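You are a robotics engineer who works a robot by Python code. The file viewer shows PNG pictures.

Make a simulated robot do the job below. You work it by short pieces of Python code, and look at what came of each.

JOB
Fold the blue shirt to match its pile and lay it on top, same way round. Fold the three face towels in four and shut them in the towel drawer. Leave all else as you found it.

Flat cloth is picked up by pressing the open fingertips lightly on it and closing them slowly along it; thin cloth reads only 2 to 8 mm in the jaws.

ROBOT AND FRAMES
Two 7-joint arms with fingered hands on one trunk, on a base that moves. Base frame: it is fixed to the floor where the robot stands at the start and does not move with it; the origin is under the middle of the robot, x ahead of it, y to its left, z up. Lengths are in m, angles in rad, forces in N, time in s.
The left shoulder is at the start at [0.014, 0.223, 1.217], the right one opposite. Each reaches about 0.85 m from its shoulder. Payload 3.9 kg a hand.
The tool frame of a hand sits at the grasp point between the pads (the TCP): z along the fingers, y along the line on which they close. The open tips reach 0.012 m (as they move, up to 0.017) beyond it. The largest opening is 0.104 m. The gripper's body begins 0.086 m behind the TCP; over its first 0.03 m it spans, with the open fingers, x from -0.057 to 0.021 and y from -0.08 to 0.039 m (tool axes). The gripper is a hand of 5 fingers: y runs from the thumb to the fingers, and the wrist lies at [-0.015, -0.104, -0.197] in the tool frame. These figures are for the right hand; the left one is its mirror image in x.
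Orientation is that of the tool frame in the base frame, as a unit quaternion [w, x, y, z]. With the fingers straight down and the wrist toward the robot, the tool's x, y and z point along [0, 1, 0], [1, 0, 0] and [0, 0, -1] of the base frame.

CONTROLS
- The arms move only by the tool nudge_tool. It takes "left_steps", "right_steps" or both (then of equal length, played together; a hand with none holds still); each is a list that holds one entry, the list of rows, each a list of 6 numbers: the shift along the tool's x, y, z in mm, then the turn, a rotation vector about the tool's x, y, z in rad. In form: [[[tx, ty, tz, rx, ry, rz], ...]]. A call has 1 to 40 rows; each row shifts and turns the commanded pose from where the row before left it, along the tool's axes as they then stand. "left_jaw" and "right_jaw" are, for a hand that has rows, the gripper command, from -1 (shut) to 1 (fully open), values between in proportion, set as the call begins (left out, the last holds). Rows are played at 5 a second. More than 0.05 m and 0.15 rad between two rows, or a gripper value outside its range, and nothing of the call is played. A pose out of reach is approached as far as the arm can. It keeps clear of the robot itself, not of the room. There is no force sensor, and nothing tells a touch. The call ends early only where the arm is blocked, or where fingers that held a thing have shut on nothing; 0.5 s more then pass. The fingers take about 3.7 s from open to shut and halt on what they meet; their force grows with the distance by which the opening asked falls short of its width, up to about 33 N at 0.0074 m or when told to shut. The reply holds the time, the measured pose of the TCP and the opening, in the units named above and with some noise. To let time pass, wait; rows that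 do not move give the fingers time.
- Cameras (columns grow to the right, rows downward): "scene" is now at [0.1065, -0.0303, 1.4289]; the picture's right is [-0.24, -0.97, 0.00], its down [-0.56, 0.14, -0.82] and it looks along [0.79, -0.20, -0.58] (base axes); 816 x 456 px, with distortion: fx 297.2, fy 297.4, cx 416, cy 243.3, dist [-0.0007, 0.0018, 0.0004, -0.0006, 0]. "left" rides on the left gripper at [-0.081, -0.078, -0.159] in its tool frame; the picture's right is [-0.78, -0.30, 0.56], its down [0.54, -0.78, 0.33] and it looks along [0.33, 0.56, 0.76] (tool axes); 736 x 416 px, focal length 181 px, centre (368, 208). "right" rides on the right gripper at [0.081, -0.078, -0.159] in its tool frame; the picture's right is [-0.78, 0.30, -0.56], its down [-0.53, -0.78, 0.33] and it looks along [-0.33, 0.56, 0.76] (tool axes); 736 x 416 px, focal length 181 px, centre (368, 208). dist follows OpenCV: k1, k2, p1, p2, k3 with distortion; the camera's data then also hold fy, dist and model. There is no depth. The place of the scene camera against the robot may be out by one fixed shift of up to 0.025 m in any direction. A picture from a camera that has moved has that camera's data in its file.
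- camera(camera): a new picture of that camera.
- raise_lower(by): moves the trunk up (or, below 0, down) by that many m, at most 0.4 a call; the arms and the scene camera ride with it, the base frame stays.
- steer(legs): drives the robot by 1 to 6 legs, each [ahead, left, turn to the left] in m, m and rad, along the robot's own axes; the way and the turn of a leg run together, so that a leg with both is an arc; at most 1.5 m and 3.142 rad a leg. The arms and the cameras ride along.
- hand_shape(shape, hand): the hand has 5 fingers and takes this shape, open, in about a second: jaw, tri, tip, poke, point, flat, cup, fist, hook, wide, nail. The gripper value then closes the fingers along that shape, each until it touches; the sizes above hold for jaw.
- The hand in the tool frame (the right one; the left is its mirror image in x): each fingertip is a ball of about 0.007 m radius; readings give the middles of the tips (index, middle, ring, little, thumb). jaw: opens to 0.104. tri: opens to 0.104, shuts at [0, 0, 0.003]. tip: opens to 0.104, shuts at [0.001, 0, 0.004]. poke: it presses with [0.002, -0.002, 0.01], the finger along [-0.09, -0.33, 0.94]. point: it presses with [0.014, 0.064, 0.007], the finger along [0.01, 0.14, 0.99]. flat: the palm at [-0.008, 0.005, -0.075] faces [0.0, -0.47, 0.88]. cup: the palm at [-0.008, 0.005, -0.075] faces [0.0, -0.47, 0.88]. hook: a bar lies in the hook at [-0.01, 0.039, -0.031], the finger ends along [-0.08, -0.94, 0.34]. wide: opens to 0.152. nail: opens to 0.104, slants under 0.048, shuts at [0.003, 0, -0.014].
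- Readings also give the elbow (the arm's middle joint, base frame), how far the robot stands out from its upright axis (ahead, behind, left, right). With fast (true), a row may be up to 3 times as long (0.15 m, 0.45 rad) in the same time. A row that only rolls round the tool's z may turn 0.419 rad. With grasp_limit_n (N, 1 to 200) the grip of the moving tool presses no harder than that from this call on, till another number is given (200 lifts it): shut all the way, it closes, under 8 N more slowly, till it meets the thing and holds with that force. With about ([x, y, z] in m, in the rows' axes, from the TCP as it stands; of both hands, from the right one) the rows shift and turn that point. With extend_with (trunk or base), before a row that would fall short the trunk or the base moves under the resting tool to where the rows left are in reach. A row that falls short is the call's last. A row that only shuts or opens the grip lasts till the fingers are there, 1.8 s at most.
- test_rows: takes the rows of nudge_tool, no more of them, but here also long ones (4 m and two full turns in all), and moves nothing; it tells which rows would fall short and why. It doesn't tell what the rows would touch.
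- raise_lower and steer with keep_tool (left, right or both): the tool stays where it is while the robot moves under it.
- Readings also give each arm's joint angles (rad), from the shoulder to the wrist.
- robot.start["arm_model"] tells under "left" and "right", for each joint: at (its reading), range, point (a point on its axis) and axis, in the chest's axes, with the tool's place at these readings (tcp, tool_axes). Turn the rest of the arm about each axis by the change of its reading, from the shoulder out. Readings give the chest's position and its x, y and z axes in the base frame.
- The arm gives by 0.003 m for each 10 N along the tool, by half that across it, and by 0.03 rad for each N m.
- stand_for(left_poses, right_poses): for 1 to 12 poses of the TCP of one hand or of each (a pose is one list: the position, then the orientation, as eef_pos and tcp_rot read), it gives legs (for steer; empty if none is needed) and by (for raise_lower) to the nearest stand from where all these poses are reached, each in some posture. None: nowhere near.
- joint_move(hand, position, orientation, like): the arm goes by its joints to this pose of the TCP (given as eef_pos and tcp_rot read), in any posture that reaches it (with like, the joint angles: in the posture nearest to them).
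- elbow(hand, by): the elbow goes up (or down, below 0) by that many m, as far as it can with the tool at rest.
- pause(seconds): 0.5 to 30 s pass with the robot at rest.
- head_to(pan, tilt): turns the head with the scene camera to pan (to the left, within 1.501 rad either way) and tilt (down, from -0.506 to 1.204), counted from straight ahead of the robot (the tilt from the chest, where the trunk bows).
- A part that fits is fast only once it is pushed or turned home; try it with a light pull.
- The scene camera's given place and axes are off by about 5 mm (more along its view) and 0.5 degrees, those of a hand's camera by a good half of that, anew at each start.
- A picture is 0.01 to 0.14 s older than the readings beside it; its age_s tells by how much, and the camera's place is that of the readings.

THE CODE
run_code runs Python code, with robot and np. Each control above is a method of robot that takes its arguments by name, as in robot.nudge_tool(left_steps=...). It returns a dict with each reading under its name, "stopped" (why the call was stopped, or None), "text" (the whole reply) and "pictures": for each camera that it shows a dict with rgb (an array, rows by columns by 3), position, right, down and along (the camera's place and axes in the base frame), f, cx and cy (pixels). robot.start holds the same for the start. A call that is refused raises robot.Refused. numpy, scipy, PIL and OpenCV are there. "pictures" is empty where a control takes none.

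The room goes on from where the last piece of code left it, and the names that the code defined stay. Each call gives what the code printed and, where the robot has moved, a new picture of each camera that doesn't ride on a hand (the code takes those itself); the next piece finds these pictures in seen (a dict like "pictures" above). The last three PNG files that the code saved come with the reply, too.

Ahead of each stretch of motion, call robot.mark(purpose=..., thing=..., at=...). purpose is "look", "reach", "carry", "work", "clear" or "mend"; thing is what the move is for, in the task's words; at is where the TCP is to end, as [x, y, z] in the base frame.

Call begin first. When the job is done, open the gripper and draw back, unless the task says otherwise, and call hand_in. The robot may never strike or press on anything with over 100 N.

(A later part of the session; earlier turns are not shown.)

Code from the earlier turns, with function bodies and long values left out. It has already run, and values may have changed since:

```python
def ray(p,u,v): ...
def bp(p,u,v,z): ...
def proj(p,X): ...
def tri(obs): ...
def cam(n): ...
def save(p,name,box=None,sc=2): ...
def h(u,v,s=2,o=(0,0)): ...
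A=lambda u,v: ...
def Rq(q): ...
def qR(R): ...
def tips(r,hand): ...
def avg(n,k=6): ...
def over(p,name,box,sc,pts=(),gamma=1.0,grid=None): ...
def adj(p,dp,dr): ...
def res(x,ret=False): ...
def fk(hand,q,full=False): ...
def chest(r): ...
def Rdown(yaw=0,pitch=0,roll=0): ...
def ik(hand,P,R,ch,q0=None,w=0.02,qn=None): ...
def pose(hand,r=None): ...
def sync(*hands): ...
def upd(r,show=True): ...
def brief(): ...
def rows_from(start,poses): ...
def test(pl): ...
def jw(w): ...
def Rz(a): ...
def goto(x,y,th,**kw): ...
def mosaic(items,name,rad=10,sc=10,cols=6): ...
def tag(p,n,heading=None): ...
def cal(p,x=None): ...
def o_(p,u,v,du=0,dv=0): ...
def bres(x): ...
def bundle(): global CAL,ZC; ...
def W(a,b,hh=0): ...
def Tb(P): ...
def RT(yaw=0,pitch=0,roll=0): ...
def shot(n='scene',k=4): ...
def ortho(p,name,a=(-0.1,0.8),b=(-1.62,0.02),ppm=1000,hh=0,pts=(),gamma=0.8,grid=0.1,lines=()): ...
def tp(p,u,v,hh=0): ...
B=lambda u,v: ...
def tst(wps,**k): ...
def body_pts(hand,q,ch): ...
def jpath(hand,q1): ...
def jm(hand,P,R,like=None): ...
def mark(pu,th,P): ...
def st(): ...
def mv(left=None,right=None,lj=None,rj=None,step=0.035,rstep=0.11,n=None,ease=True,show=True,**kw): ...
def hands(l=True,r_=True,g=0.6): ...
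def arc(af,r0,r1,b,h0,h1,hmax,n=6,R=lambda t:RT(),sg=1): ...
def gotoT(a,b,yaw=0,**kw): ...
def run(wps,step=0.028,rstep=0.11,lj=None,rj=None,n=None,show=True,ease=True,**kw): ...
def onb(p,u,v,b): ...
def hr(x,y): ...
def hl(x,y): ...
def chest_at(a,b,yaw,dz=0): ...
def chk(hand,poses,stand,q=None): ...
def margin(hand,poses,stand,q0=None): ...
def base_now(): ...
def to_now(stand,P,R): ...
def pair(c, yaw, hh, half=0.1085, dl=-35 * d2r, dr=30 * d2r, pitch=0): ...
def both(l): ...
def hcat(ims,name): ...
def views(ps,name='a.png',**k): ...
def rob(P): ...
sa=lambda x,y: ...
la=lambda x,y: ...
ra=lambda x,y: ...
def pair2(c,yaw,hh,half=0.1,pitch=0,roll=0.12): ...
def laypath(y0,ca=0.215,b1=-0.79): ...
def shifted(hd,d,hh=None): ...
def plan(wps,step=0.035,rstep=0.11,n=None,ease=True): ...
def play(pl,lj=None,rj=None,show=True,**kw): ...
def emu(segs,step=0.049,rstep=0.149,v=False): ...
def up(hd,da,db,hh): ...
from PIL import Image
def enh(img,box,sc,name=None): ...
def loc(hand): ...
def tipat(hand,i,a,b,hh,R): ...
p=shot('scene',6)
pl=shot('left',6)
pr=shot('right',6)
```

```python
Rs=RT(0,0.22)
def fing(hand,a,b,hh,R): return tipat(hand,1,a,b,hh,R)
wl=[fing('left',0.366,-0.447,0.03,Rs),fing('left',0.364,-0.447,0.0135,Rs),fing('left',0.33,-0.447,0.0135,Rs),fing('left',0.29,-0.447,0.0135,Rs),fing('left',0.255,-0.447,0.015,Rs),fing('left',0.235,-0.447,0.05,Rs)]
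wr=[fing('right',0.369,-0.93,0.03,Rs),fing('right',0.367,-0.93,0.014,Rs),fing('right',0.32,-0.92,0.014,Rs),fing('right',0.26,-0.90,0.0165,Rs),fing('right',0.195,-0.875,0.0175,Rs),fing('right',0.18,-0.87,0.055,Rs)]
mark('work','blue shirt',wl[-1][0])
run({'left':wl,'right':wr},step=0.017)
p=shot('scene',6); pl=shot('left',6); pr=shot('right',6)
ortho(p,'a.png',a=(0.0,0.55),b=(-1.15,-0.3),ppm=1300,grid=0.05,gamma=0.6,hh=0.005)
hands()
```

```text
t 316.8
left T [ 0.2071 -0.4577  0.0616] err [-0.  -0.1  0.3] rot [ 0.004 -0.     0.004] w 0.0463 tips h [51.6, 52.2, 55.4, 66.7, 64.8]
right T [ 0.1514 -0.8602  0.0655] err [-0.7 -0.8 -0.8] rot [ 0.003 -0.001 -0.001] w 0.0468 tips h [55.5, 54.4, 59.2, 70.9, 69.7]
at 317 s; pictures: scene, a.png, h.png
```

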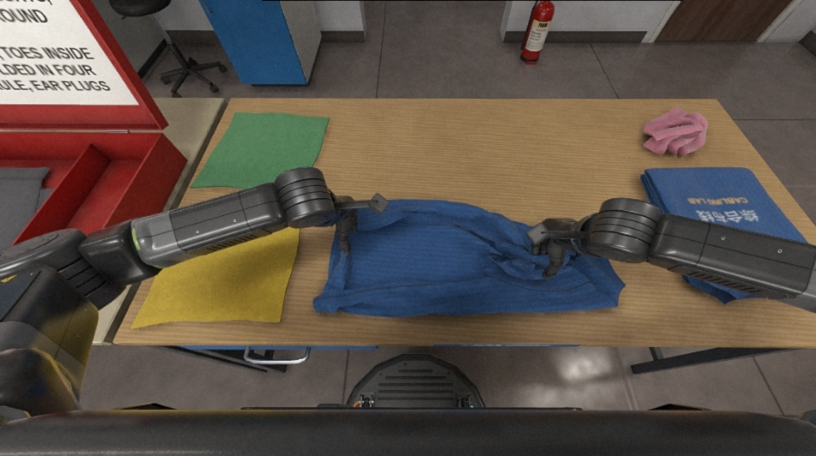

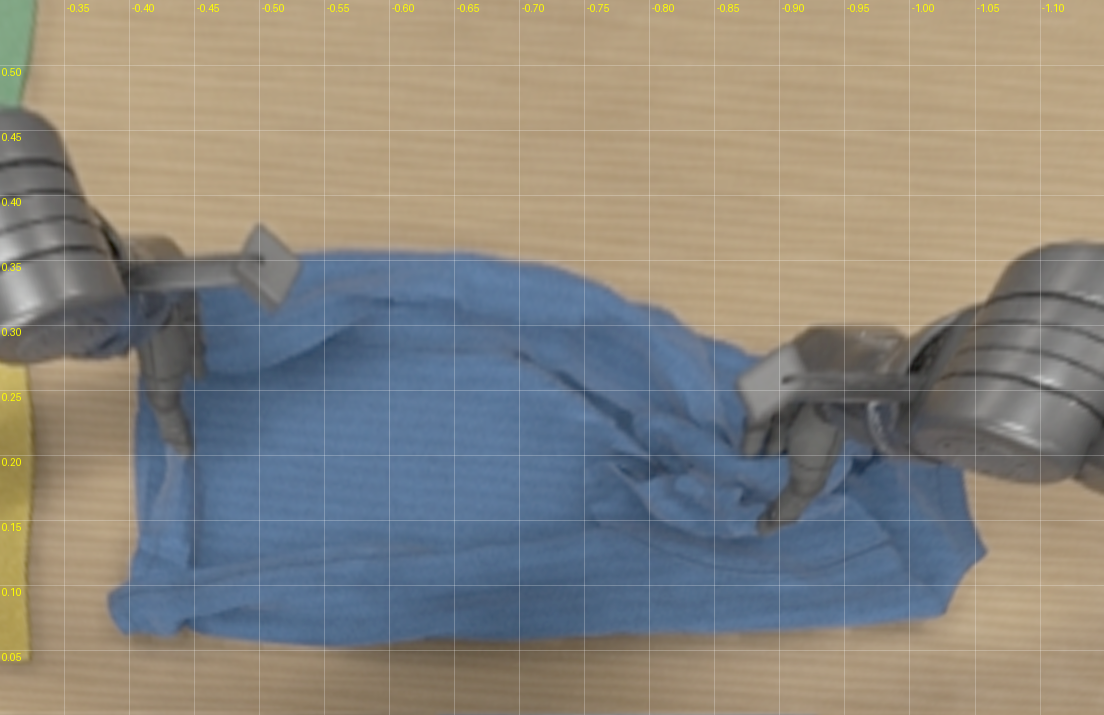

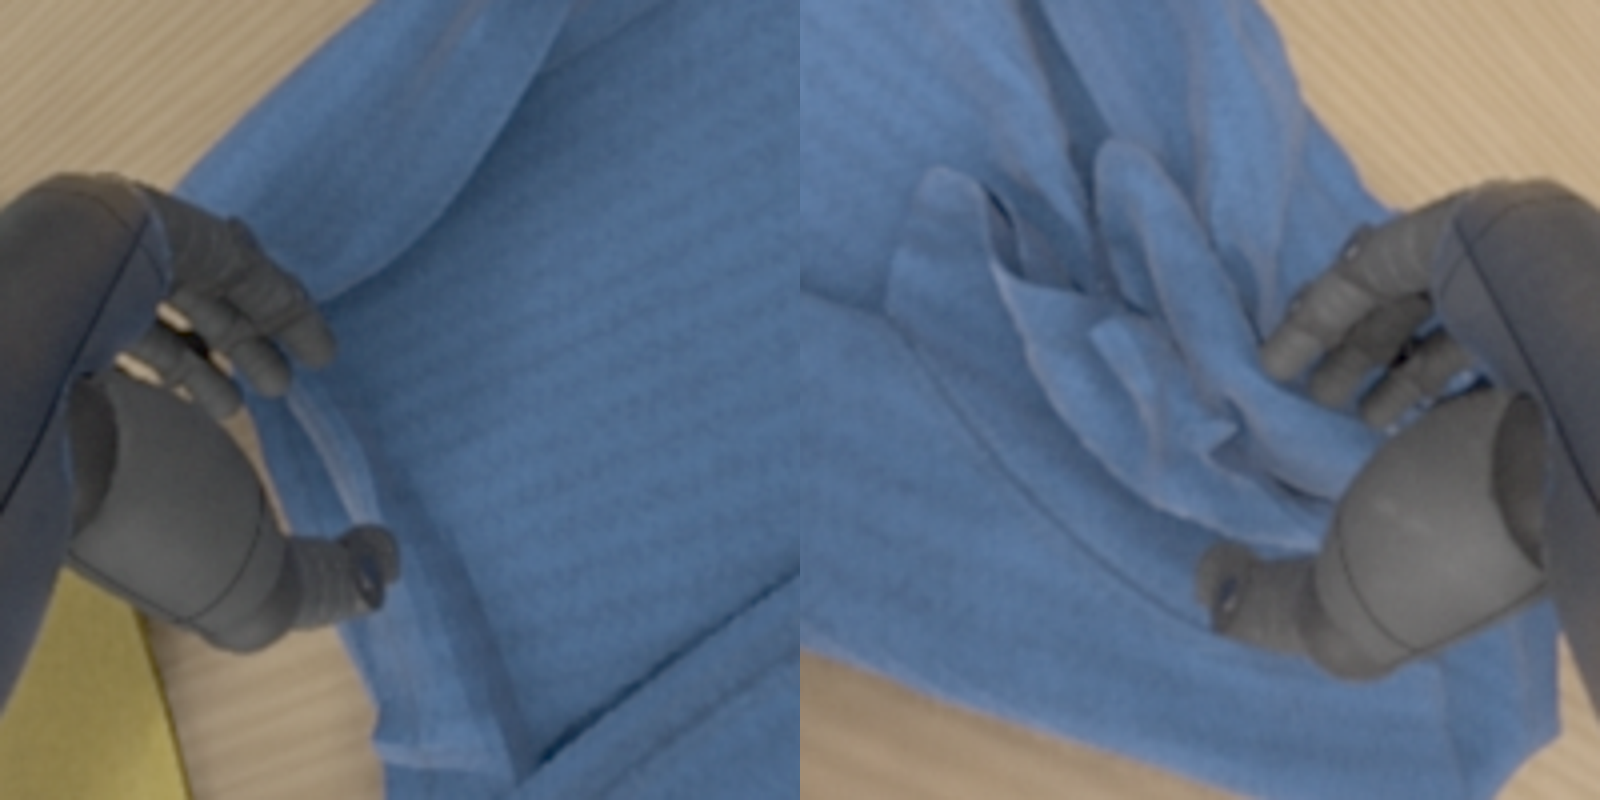

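```python
mark('look','blue shirt',W(0.2,-1.03,0.11))
mv(right=[(W(0.2,-1.03,0.11),RT(0,0.1))])
p=shot('scene',10); pr=shot('right',6)
o=ortho(p,'a.png',a=(0.0,0.42),b=(-1.15,-0.6),ppm=2400,grid=0.05,gamma=0.6,hh=0.008)
ortho(pr,'b.png',a=(0.0,0.42),b=(-1.15,-0.6),ppm=2400,grid=0.05,gamma=0.7,hh=0.008)
enh(p['rgb'],(440,190,640,325),7,'c.png');
```

```text
t 319.2
left T [ 0.2075 -0.4586  0.0613] err [ 0.5 -1.   0. ] rot [ 0.004 -0.     0.004] w 0.0463 tips h [51.3, 51.9, 55.1, 66.4, 64.5]
right T [ 0.2    -1.0301  0.1088] err [ 0.  -0.1 -1.2] rot [ 0.001 -0.002  0.003] w 0.0468 tips h [102.2, 101.4, 106.3, 118.4, 109.2]
at 319 s; pictures: scene, a.png, b.png, c.png
```

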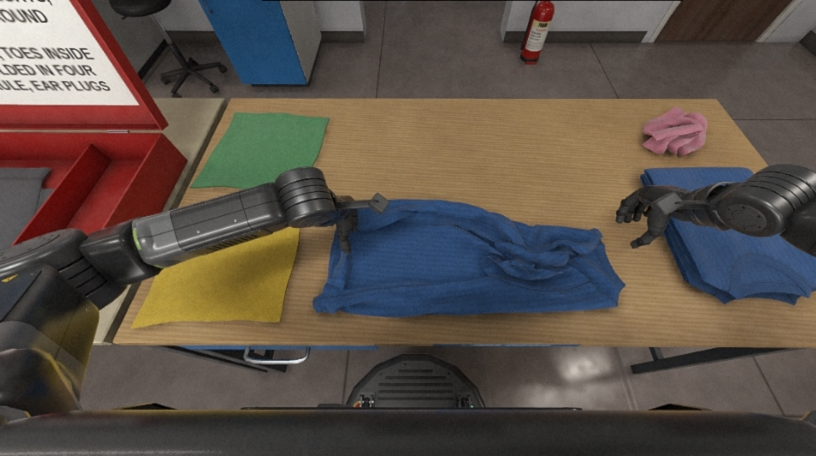

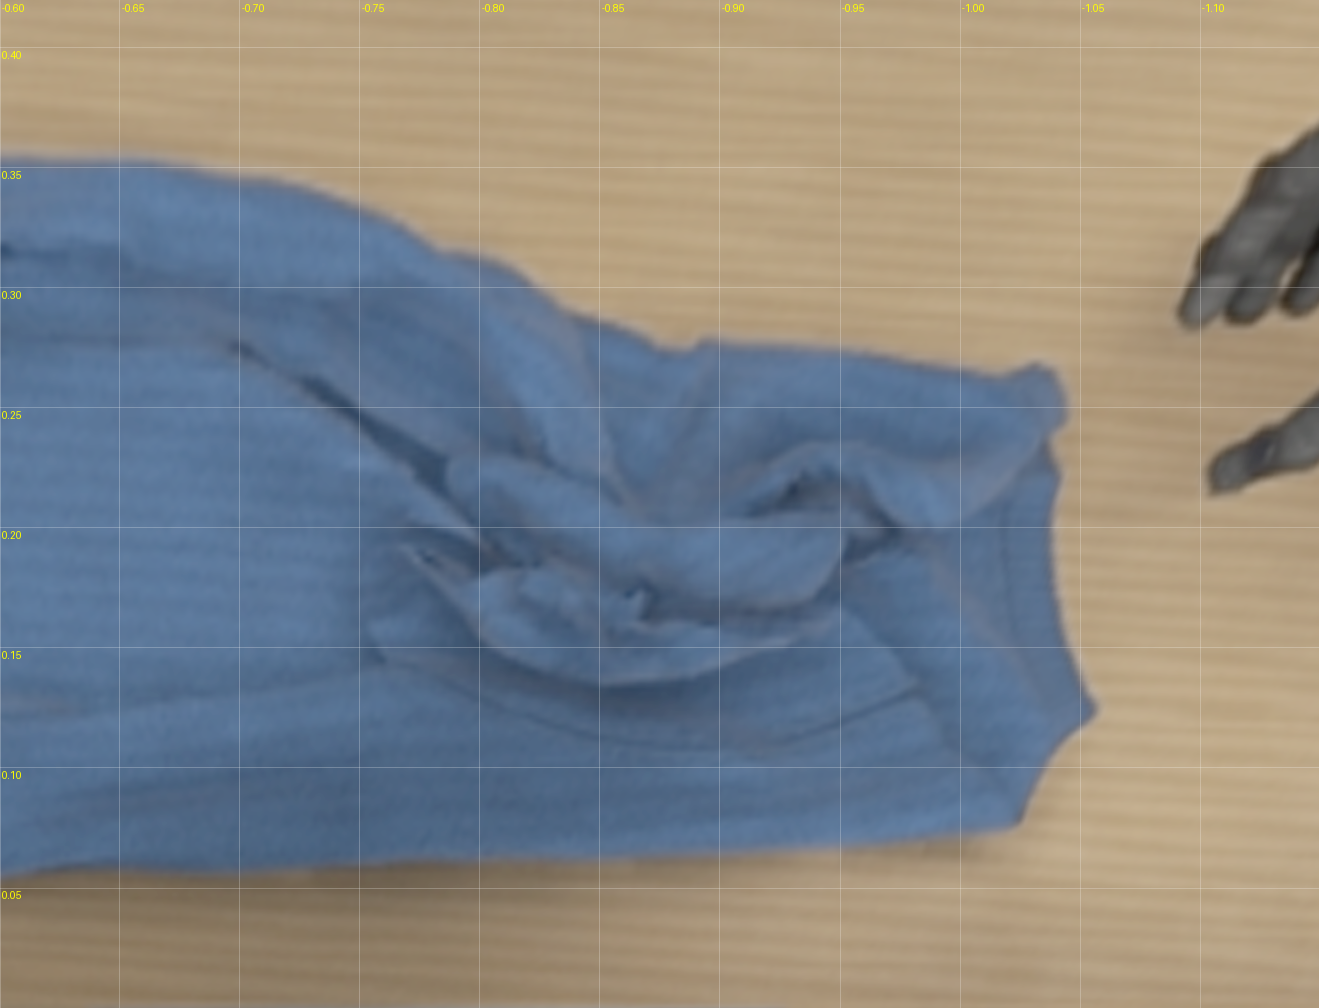

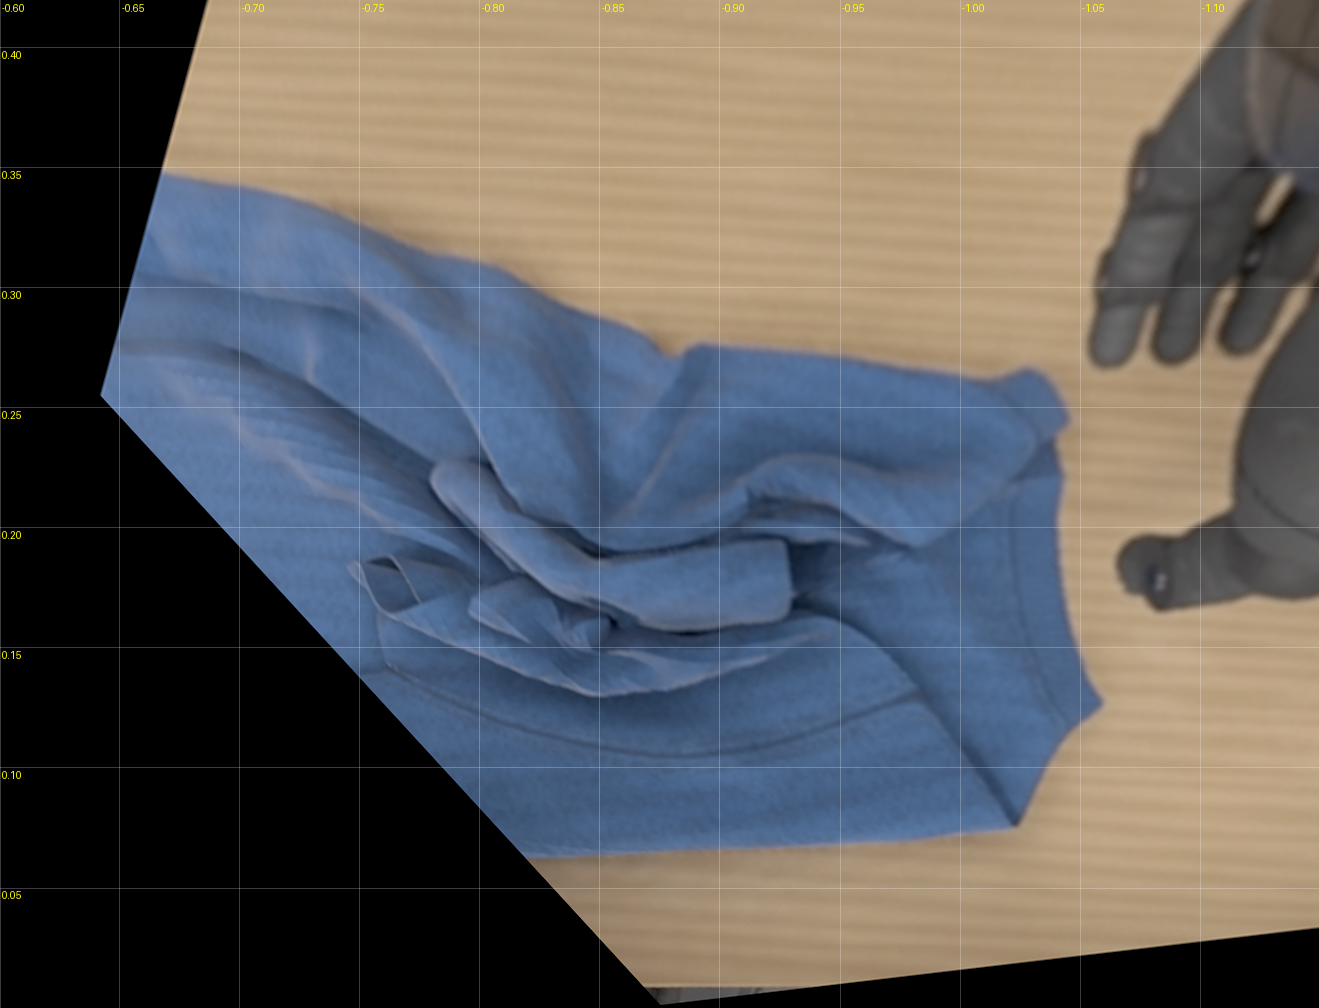

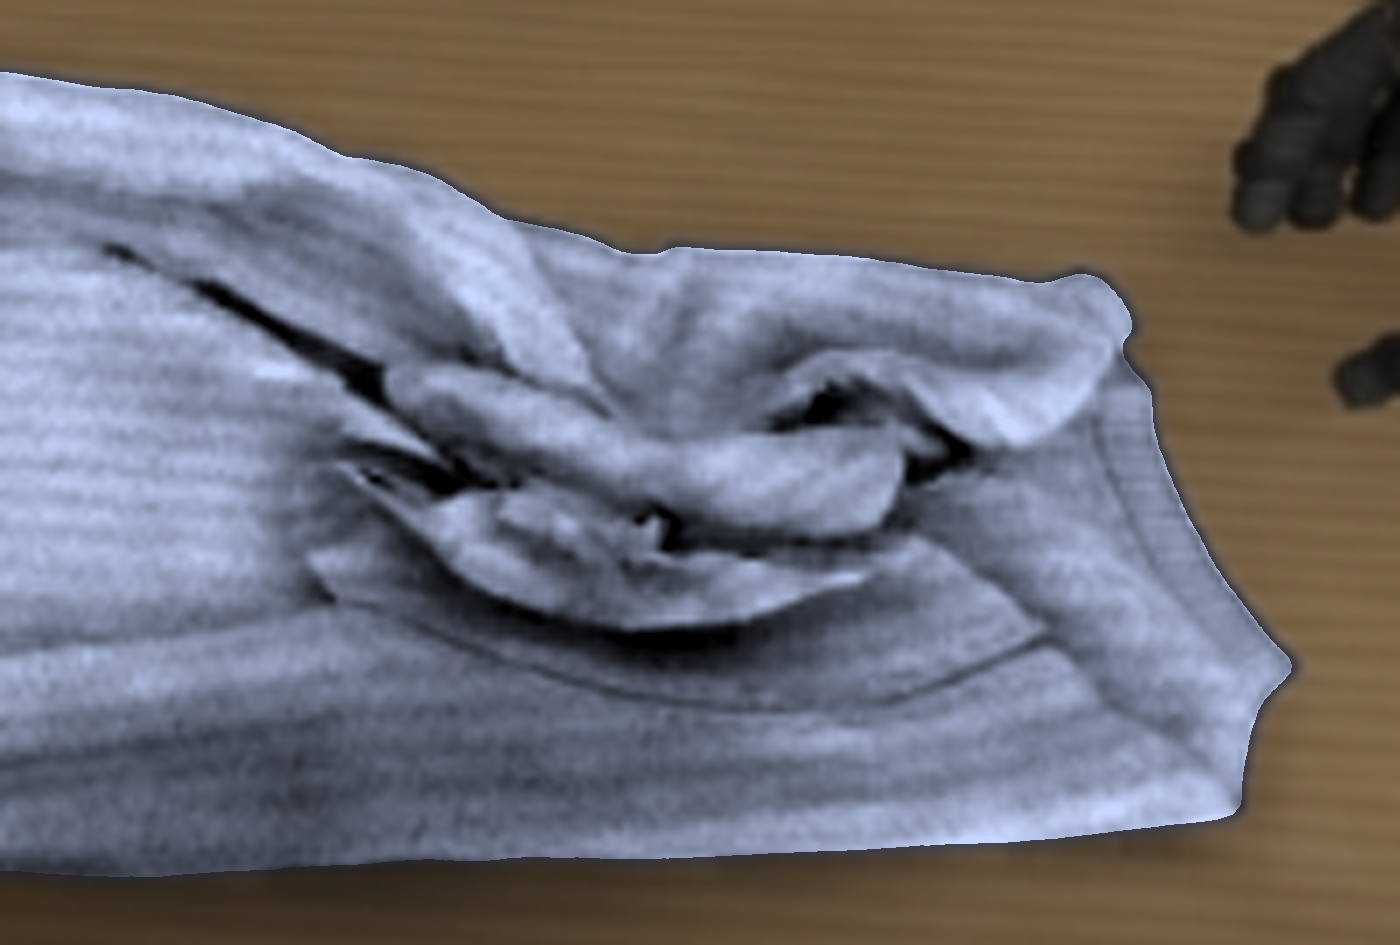

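```python
def tri2(obs):
    A=np.zeros((3,3));B=np.zeros(3);L=[]
    for pp,a_,b_,h_ in obs:
        o=np.array(pp['position']); d=W(a_,b_,h_)-o; d/=np.linalg.norm(d)
        M=np.eye(3)-np.outer(d,d); A+=M; B+=M@o; L.append((o,M))
    X=np.linalg.solve(A,B)
    return np.round(Tb(X),3),[round(float(np.linalg.norm(M@(X-o))),4) for o,M in L]
def oc(x,y,a1=0.42,b1=-0.6,ppm=2400): return (a1-y/ppm,b1-x/ppm)
for nm,s_,r_ in [('roll R top',(846,515),(790,543)),('roll R low',(825,596),(788,612)),('roll L',(450,465),(433,475)),('near ridge',(610,684),(600,695)),('near tip',(402,545),(352,568)),('wave',(820,445),(808,455)),('wave2',(940,527),(912,547)),('neck',(1096,710),(1102,704)),('nub',(640,600),(605,630))]:
    print(nm,tri2([(p,*oc(*s_),0.008),(pr,*oc(*r_),0.008)]))
enh(pr['rgb'],(120,130,370,330),6,'c.png');
```

```text
roll R top (array([ 0.187, -0.932,  0.044]), [0.0001, 0.0001])
roll R low (array([ 0.162, -0.931,  0.03 ]), [0.001, 0.001])
roll L (array([ 0.221, -0.785,  0.016]), [0.001, 0.001])
near ridge (array([ 0.131, -0.852,  0.014]), [0.001, 0.001])
near tip (array([ 0.181, -0.762,  0.029]), [0.0012, 0.0012])
wave (array([ 0.228, -0.937,  0.017]), [0.001, 0.001])
wave2 (array([ 0.188, -0.977,  0.031]), [0.0005, 0.0005])
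neck (array([ 0.126, -1.061,  0.002]), [0.0002, 0.0002])
nub (array([ 0.158, -0.859,  0.028]), [0.0023, 0.0023])
at 319 s; pictures: c.png
```

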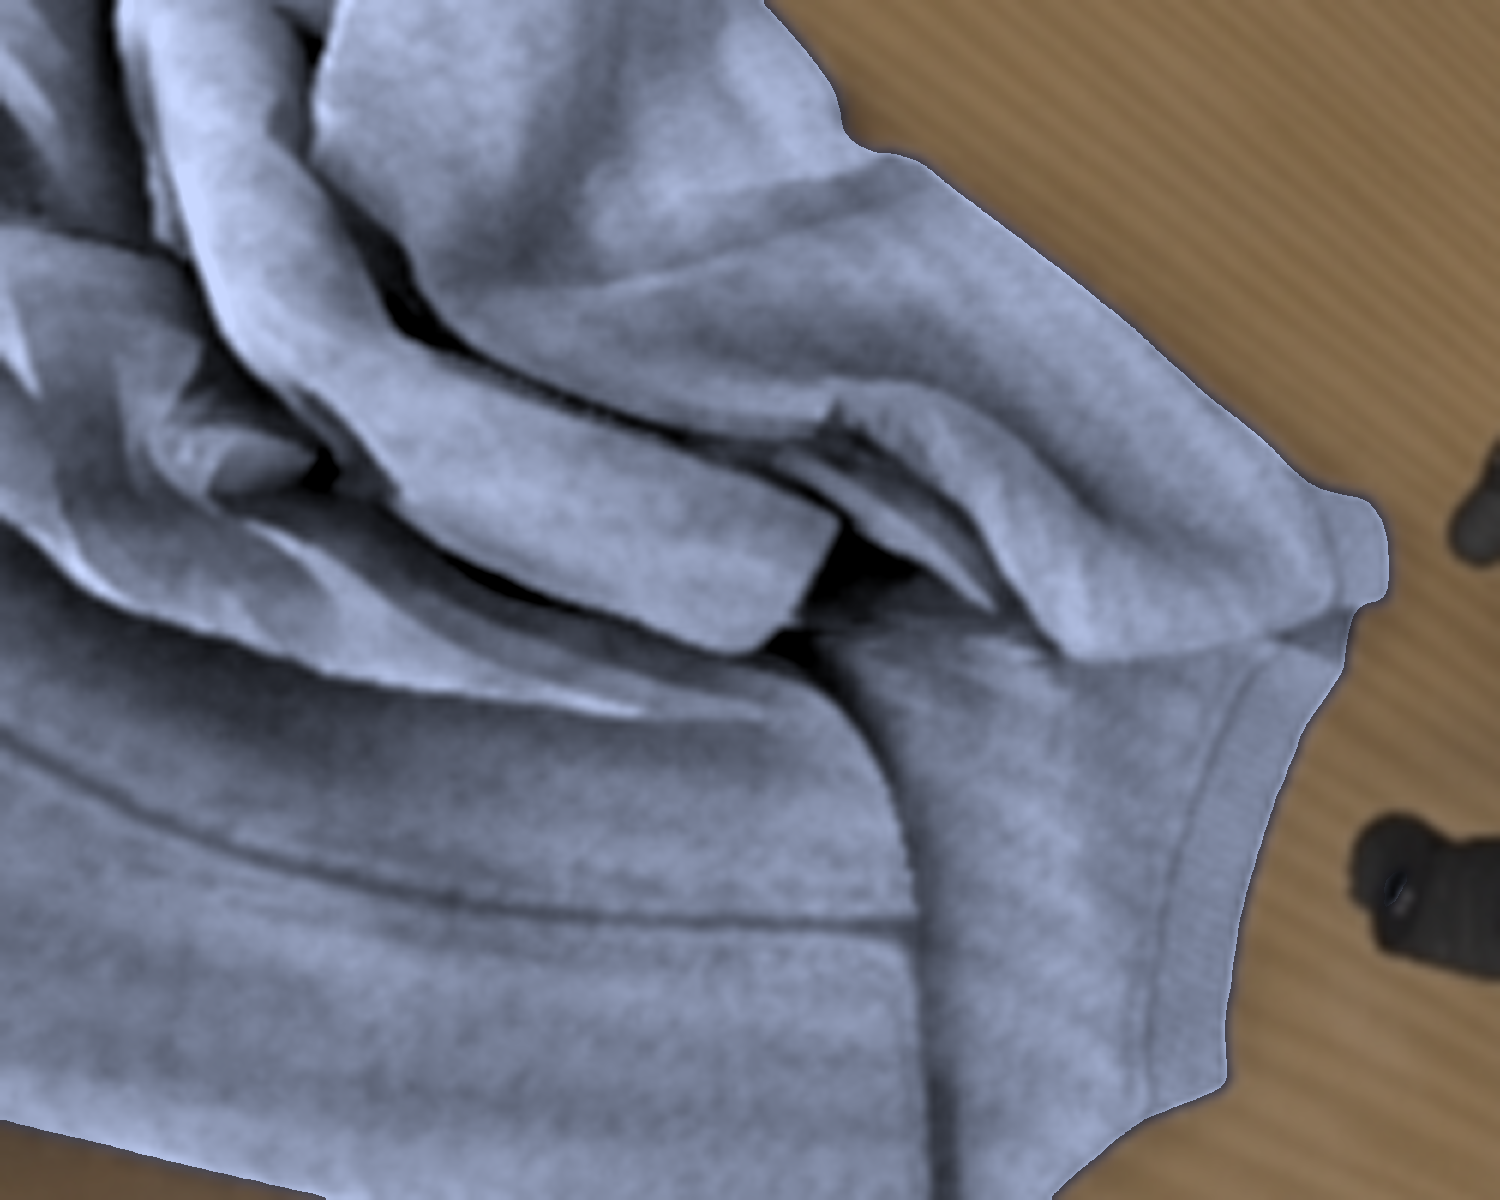

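```python
mark('mend','blue shirt',W(0.174,-0.905,0.031))
run({'right':[(W(0.18,-0.93,0.085),RT(0,0.02)),(W(0.174,-0.905,0.06),RT(0,0)),(W(0.174,-0.905,0.031),RT(0,0))]},step=0.022,rj=0.038,show=False)
hands(); Image.open('h.png').save('h0.png')
mv(right=[(W(0.174,-0.905,0.031),RT(0,0))],n=7,ease=False,rj=0,show=False)
mark('mend','blue shirt',W(0.27,-0.90,0.17))
run({'right':[(W(0.19,-0.905,0.09),RT(0,0)),(W(0.27,-0.90,0.17),RT(0,0))]},step=0.025)
p=shot('scene',6)
over(p,'a.png',(330,90,700,330),4,gamma=0.7)
hands()
```

```text
t 329.3
left T [ 0.208  -0.4581  0.0611] err [ 0.9 -0.5 -0.2] rot [ 0.004 -0.     0.004] w 0.0463 tips h [51.1, 51.7, 54.9, 66.2, 64.3]
right T [ 0.2701 -0.9011  0.1696] err [ 0.1 -1.1 -0.4] rot [ 0.003 -0.     0.001] w 0.0 tips h [165.1, 165.6, 169.5, 181.3, 166.0]
at 330 s; pictures: scene, h0.png, a.png, h.png
```

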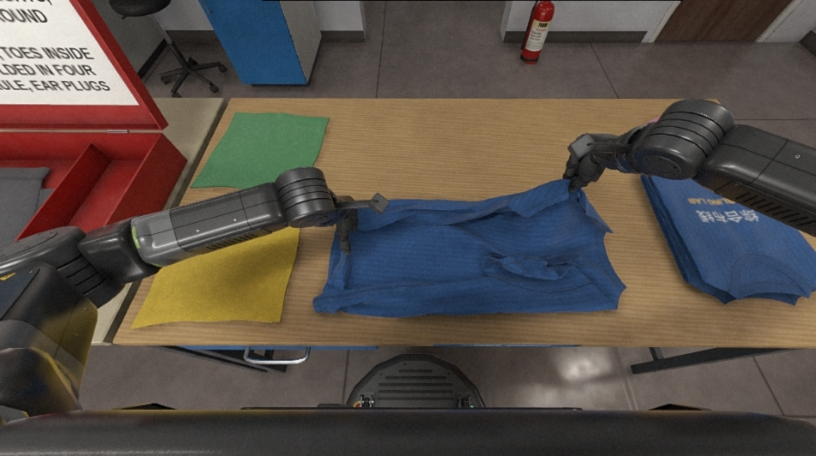

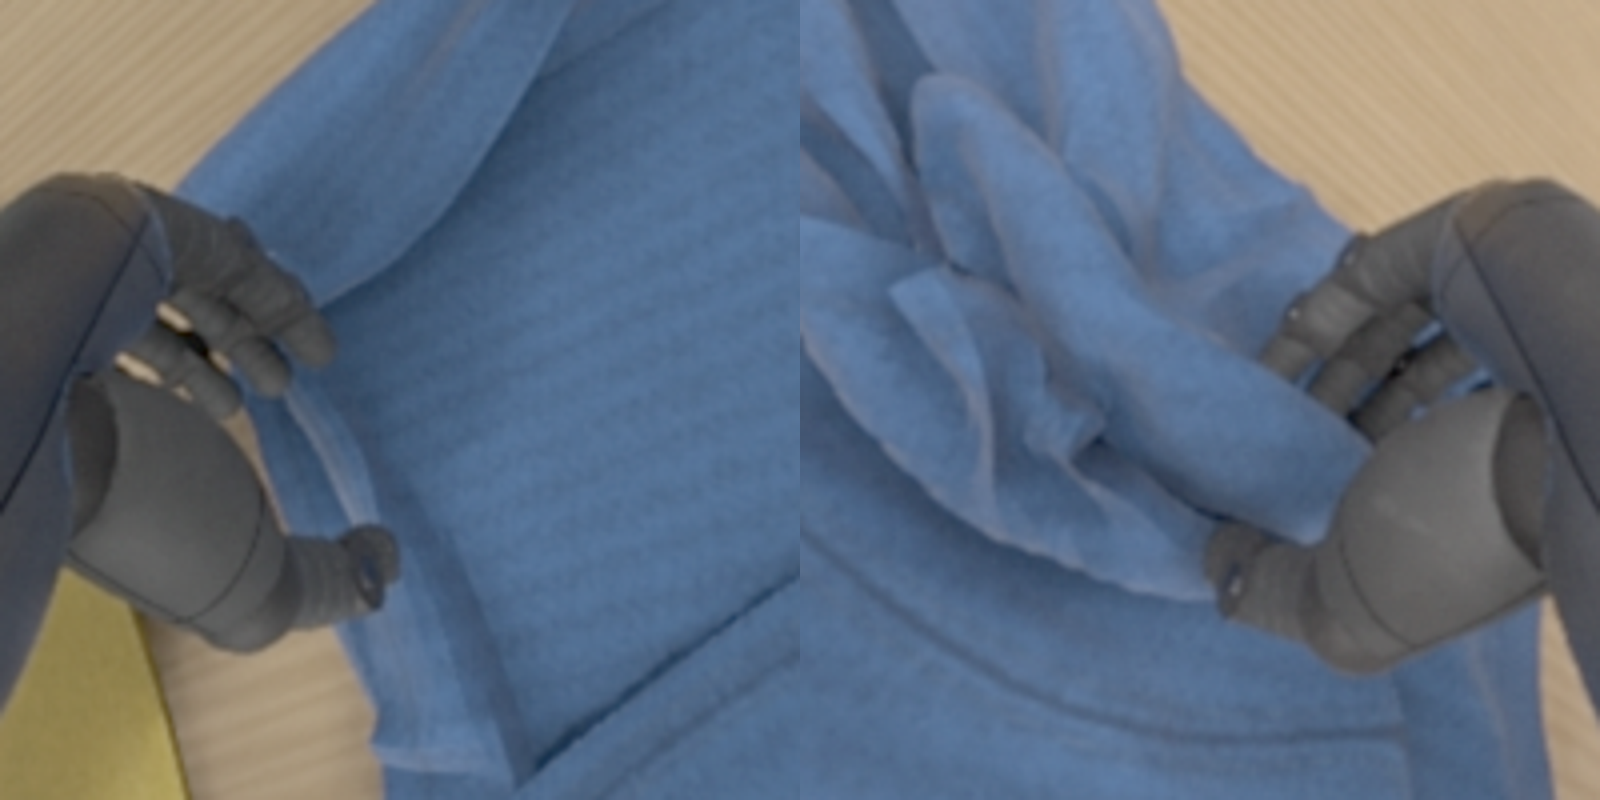

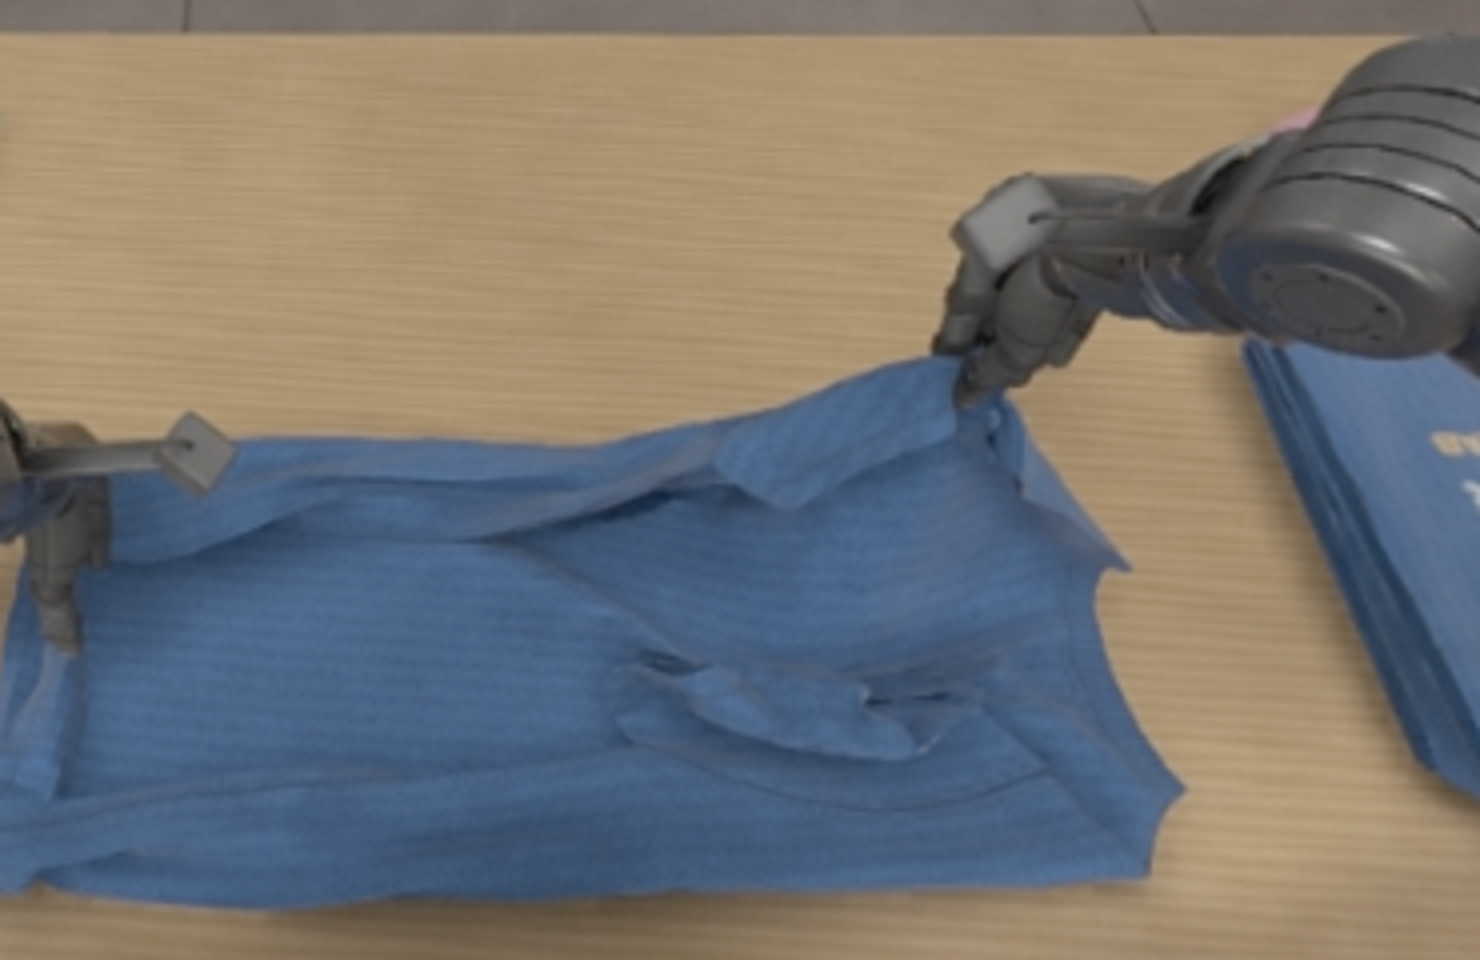

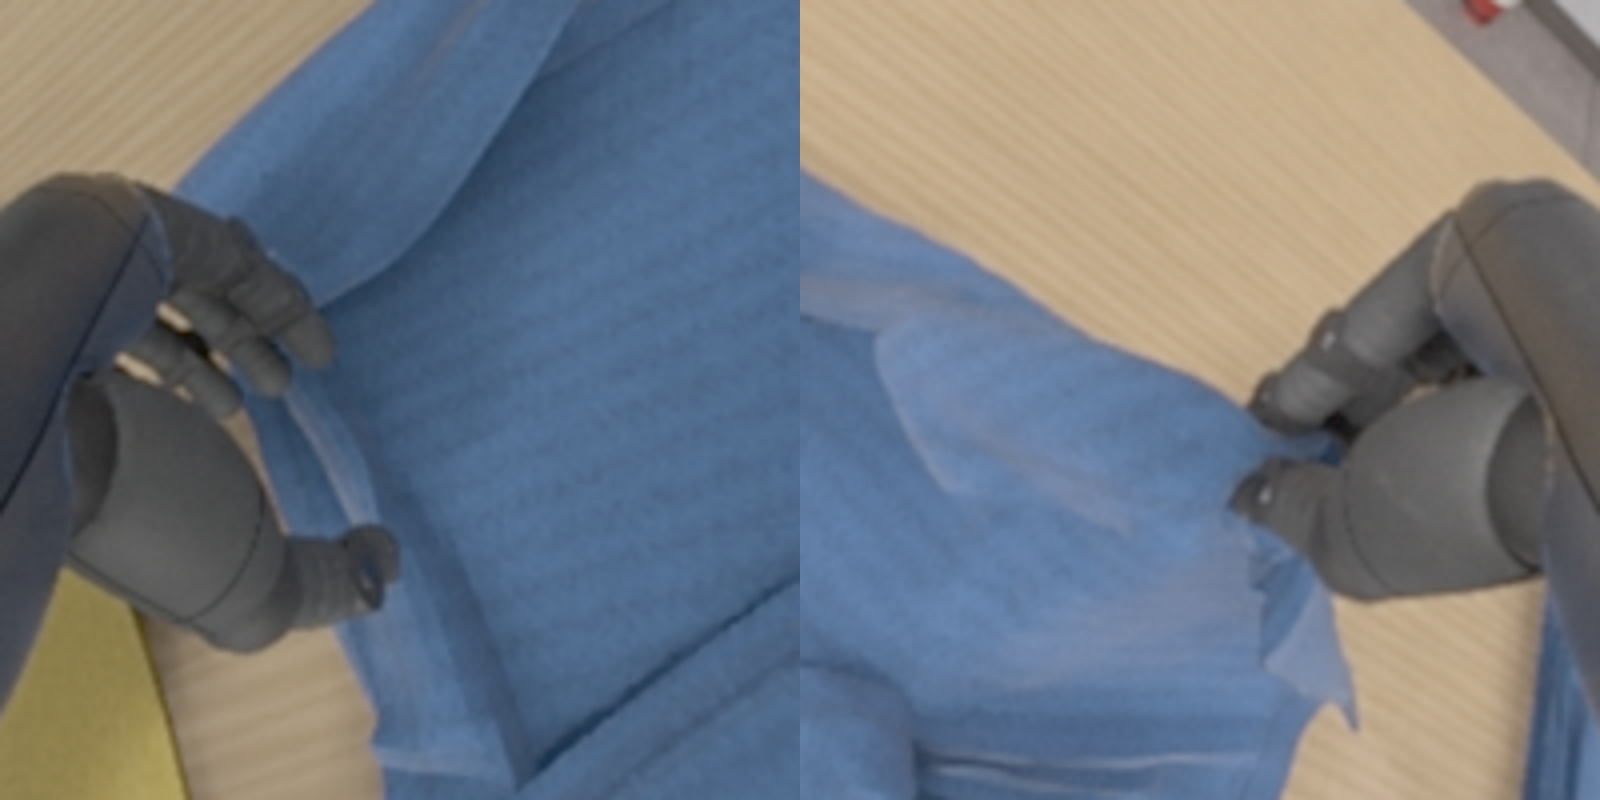

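```python
mark('mend','blue shirt',W(0.455,-0.925,0.05))
run({'right':[(W(0.36,-0.91,0.145),RT(0,0.05)),(W(0.425,-0.92,0.09),RT(0,0.1)),(W(0.455,-0.925,0.05),RT(0,0.1))]},step=0.025)
p=shot('scene',6); pr=shot('right',6)
ortho(p,'a.png',a=(0.0,0.6),b=(-1.15,-0.3),ppm=1300,grid=0.05,gamma=0.6,hh=0.005)
hands()
```

```text
t 332.6
left T [ 0.2082 -0.4579  0.0611] err [ 1.1 -0.3 -0.2] rot [ 0.004 -0.     0.004] w 0.0463 tips h [51.1, 51.7, 54.9, 66.2, 64.3]
right T [ 0.4542 -0.9251  0.0494] err [-0.8 -0.1 -0.6] rot [ 0.003 -0.001  0.003] w 0.0 tips h [44.6, 45.1, 49.3, 60.8, 47.1]
at 333 s; pictures: scene, a.png, h.png
```

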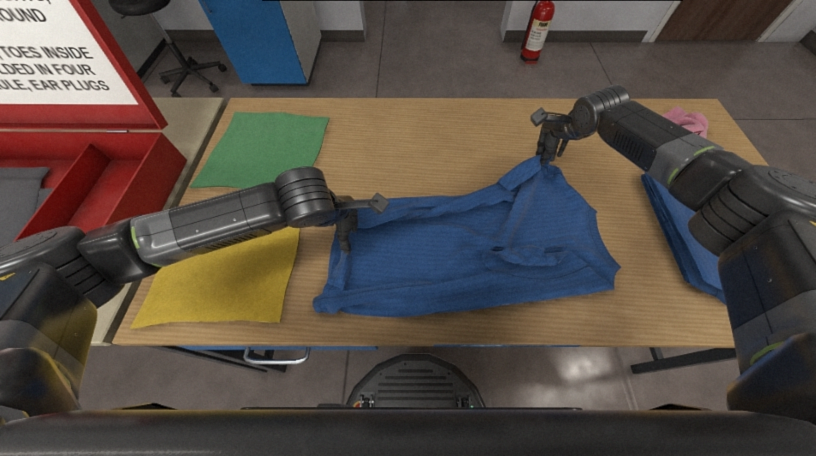

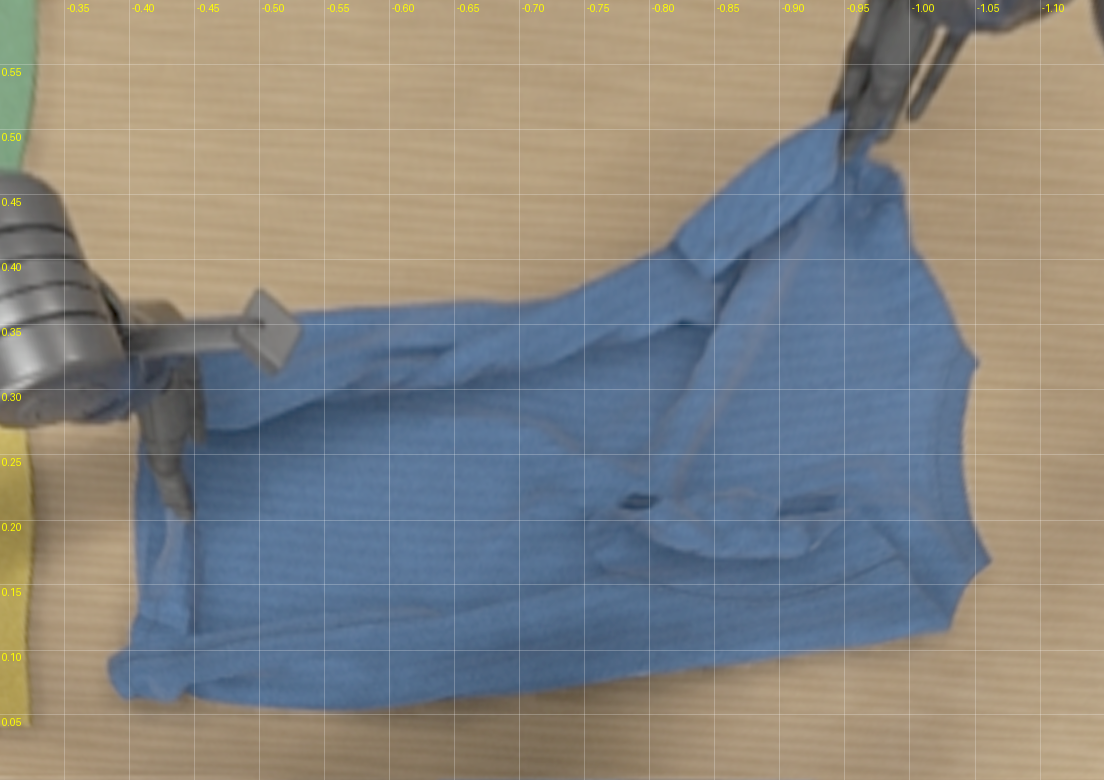

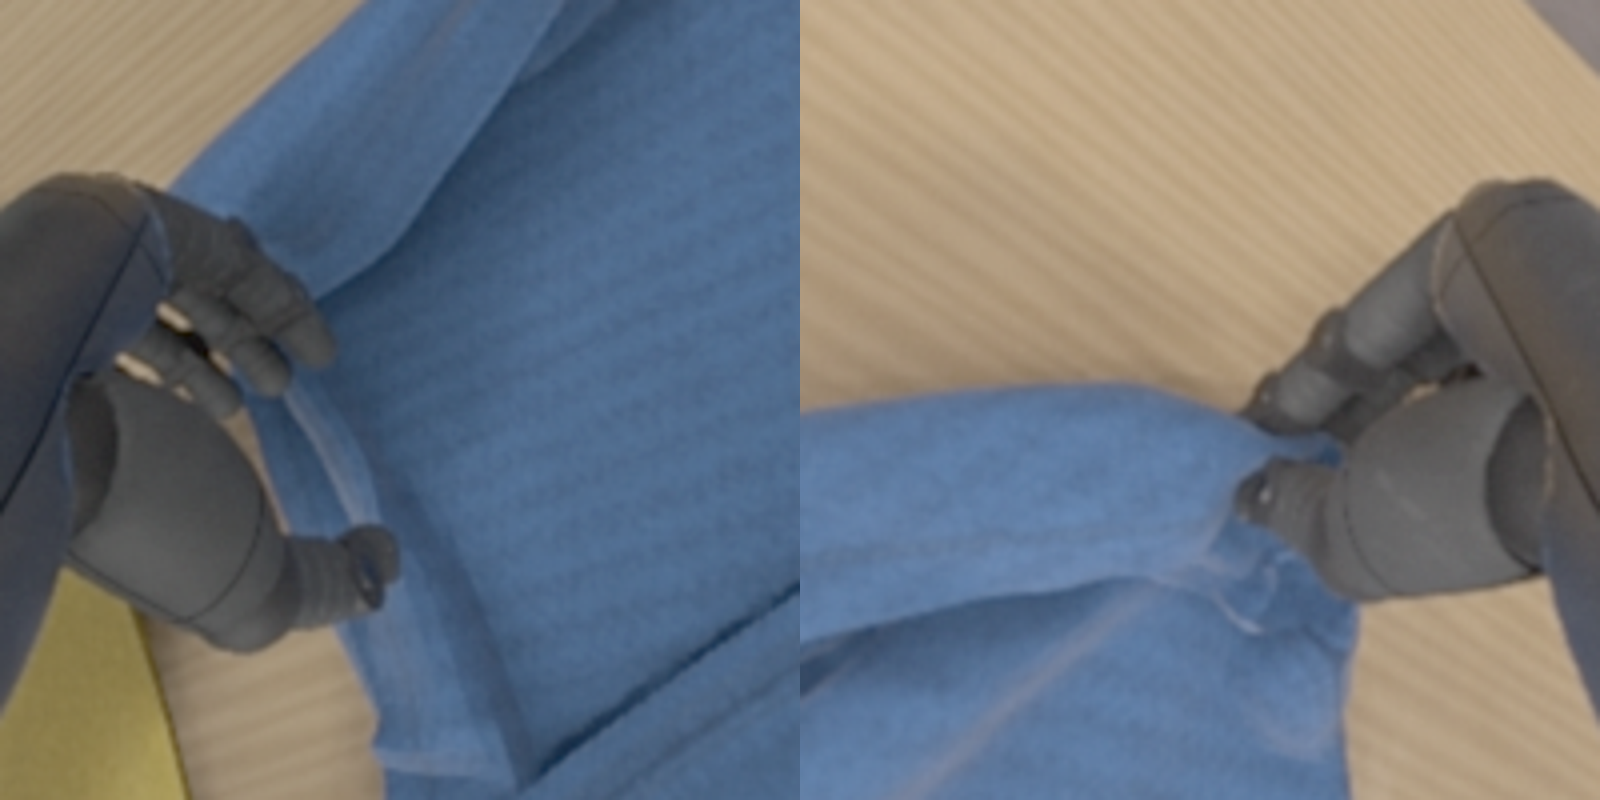

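```python
mark('mend','blue shirt',W(0.485,-0.92,0.06))
run({'right':[(W(0.464,-0.925,0.022),RT(0.1,0.0))]},n=3,show=False)
mv(right=[(W(0.486,-0.922,0.026),RT(0.15,-0.1))],n=7,ease=False,rj=0.046,show=False)
run({'right':[(W(0.48,-0.92,0.06),RT(0.25,-0.2)),(W(0.42,-0.905,0.075),RT(0.4,-0.3))]},step=0.025)
p=shot('scene',6); pr=shot('right',6)
ortho(p,'a.png',a=(0.0,0.6),b=(-1.15,-0.3),ppm=1300,grid=0.05,gamma=0.6,hh=0.005)
ortho(pr,'b.png',a=(0.15,0.6),b=(-1.1,-0.65),ppm=2400,grid=0.05,gamma=0.7,hh=0.008)
hands()
```

```text
t 338.5
left T [ 0.2084 -0.4581  0.0609] err [ 1.3 -0.5 -0.4] rot [ 0.004 -0.     0.004] w 0.0463 tips h [50.9, 51.5, 54.7, 66.0, 64.1]
right T [ 0.4198 -0.9053  0.0751] err [-0.2 -0.3  0.1] rot [ 0.002  0.002 -0.003] w 0.046 tips h [81.2, 80.0, 84.4, 96.5, 63.3]
at 339 s; pictures: scene, a.png, b.png, h.png
```

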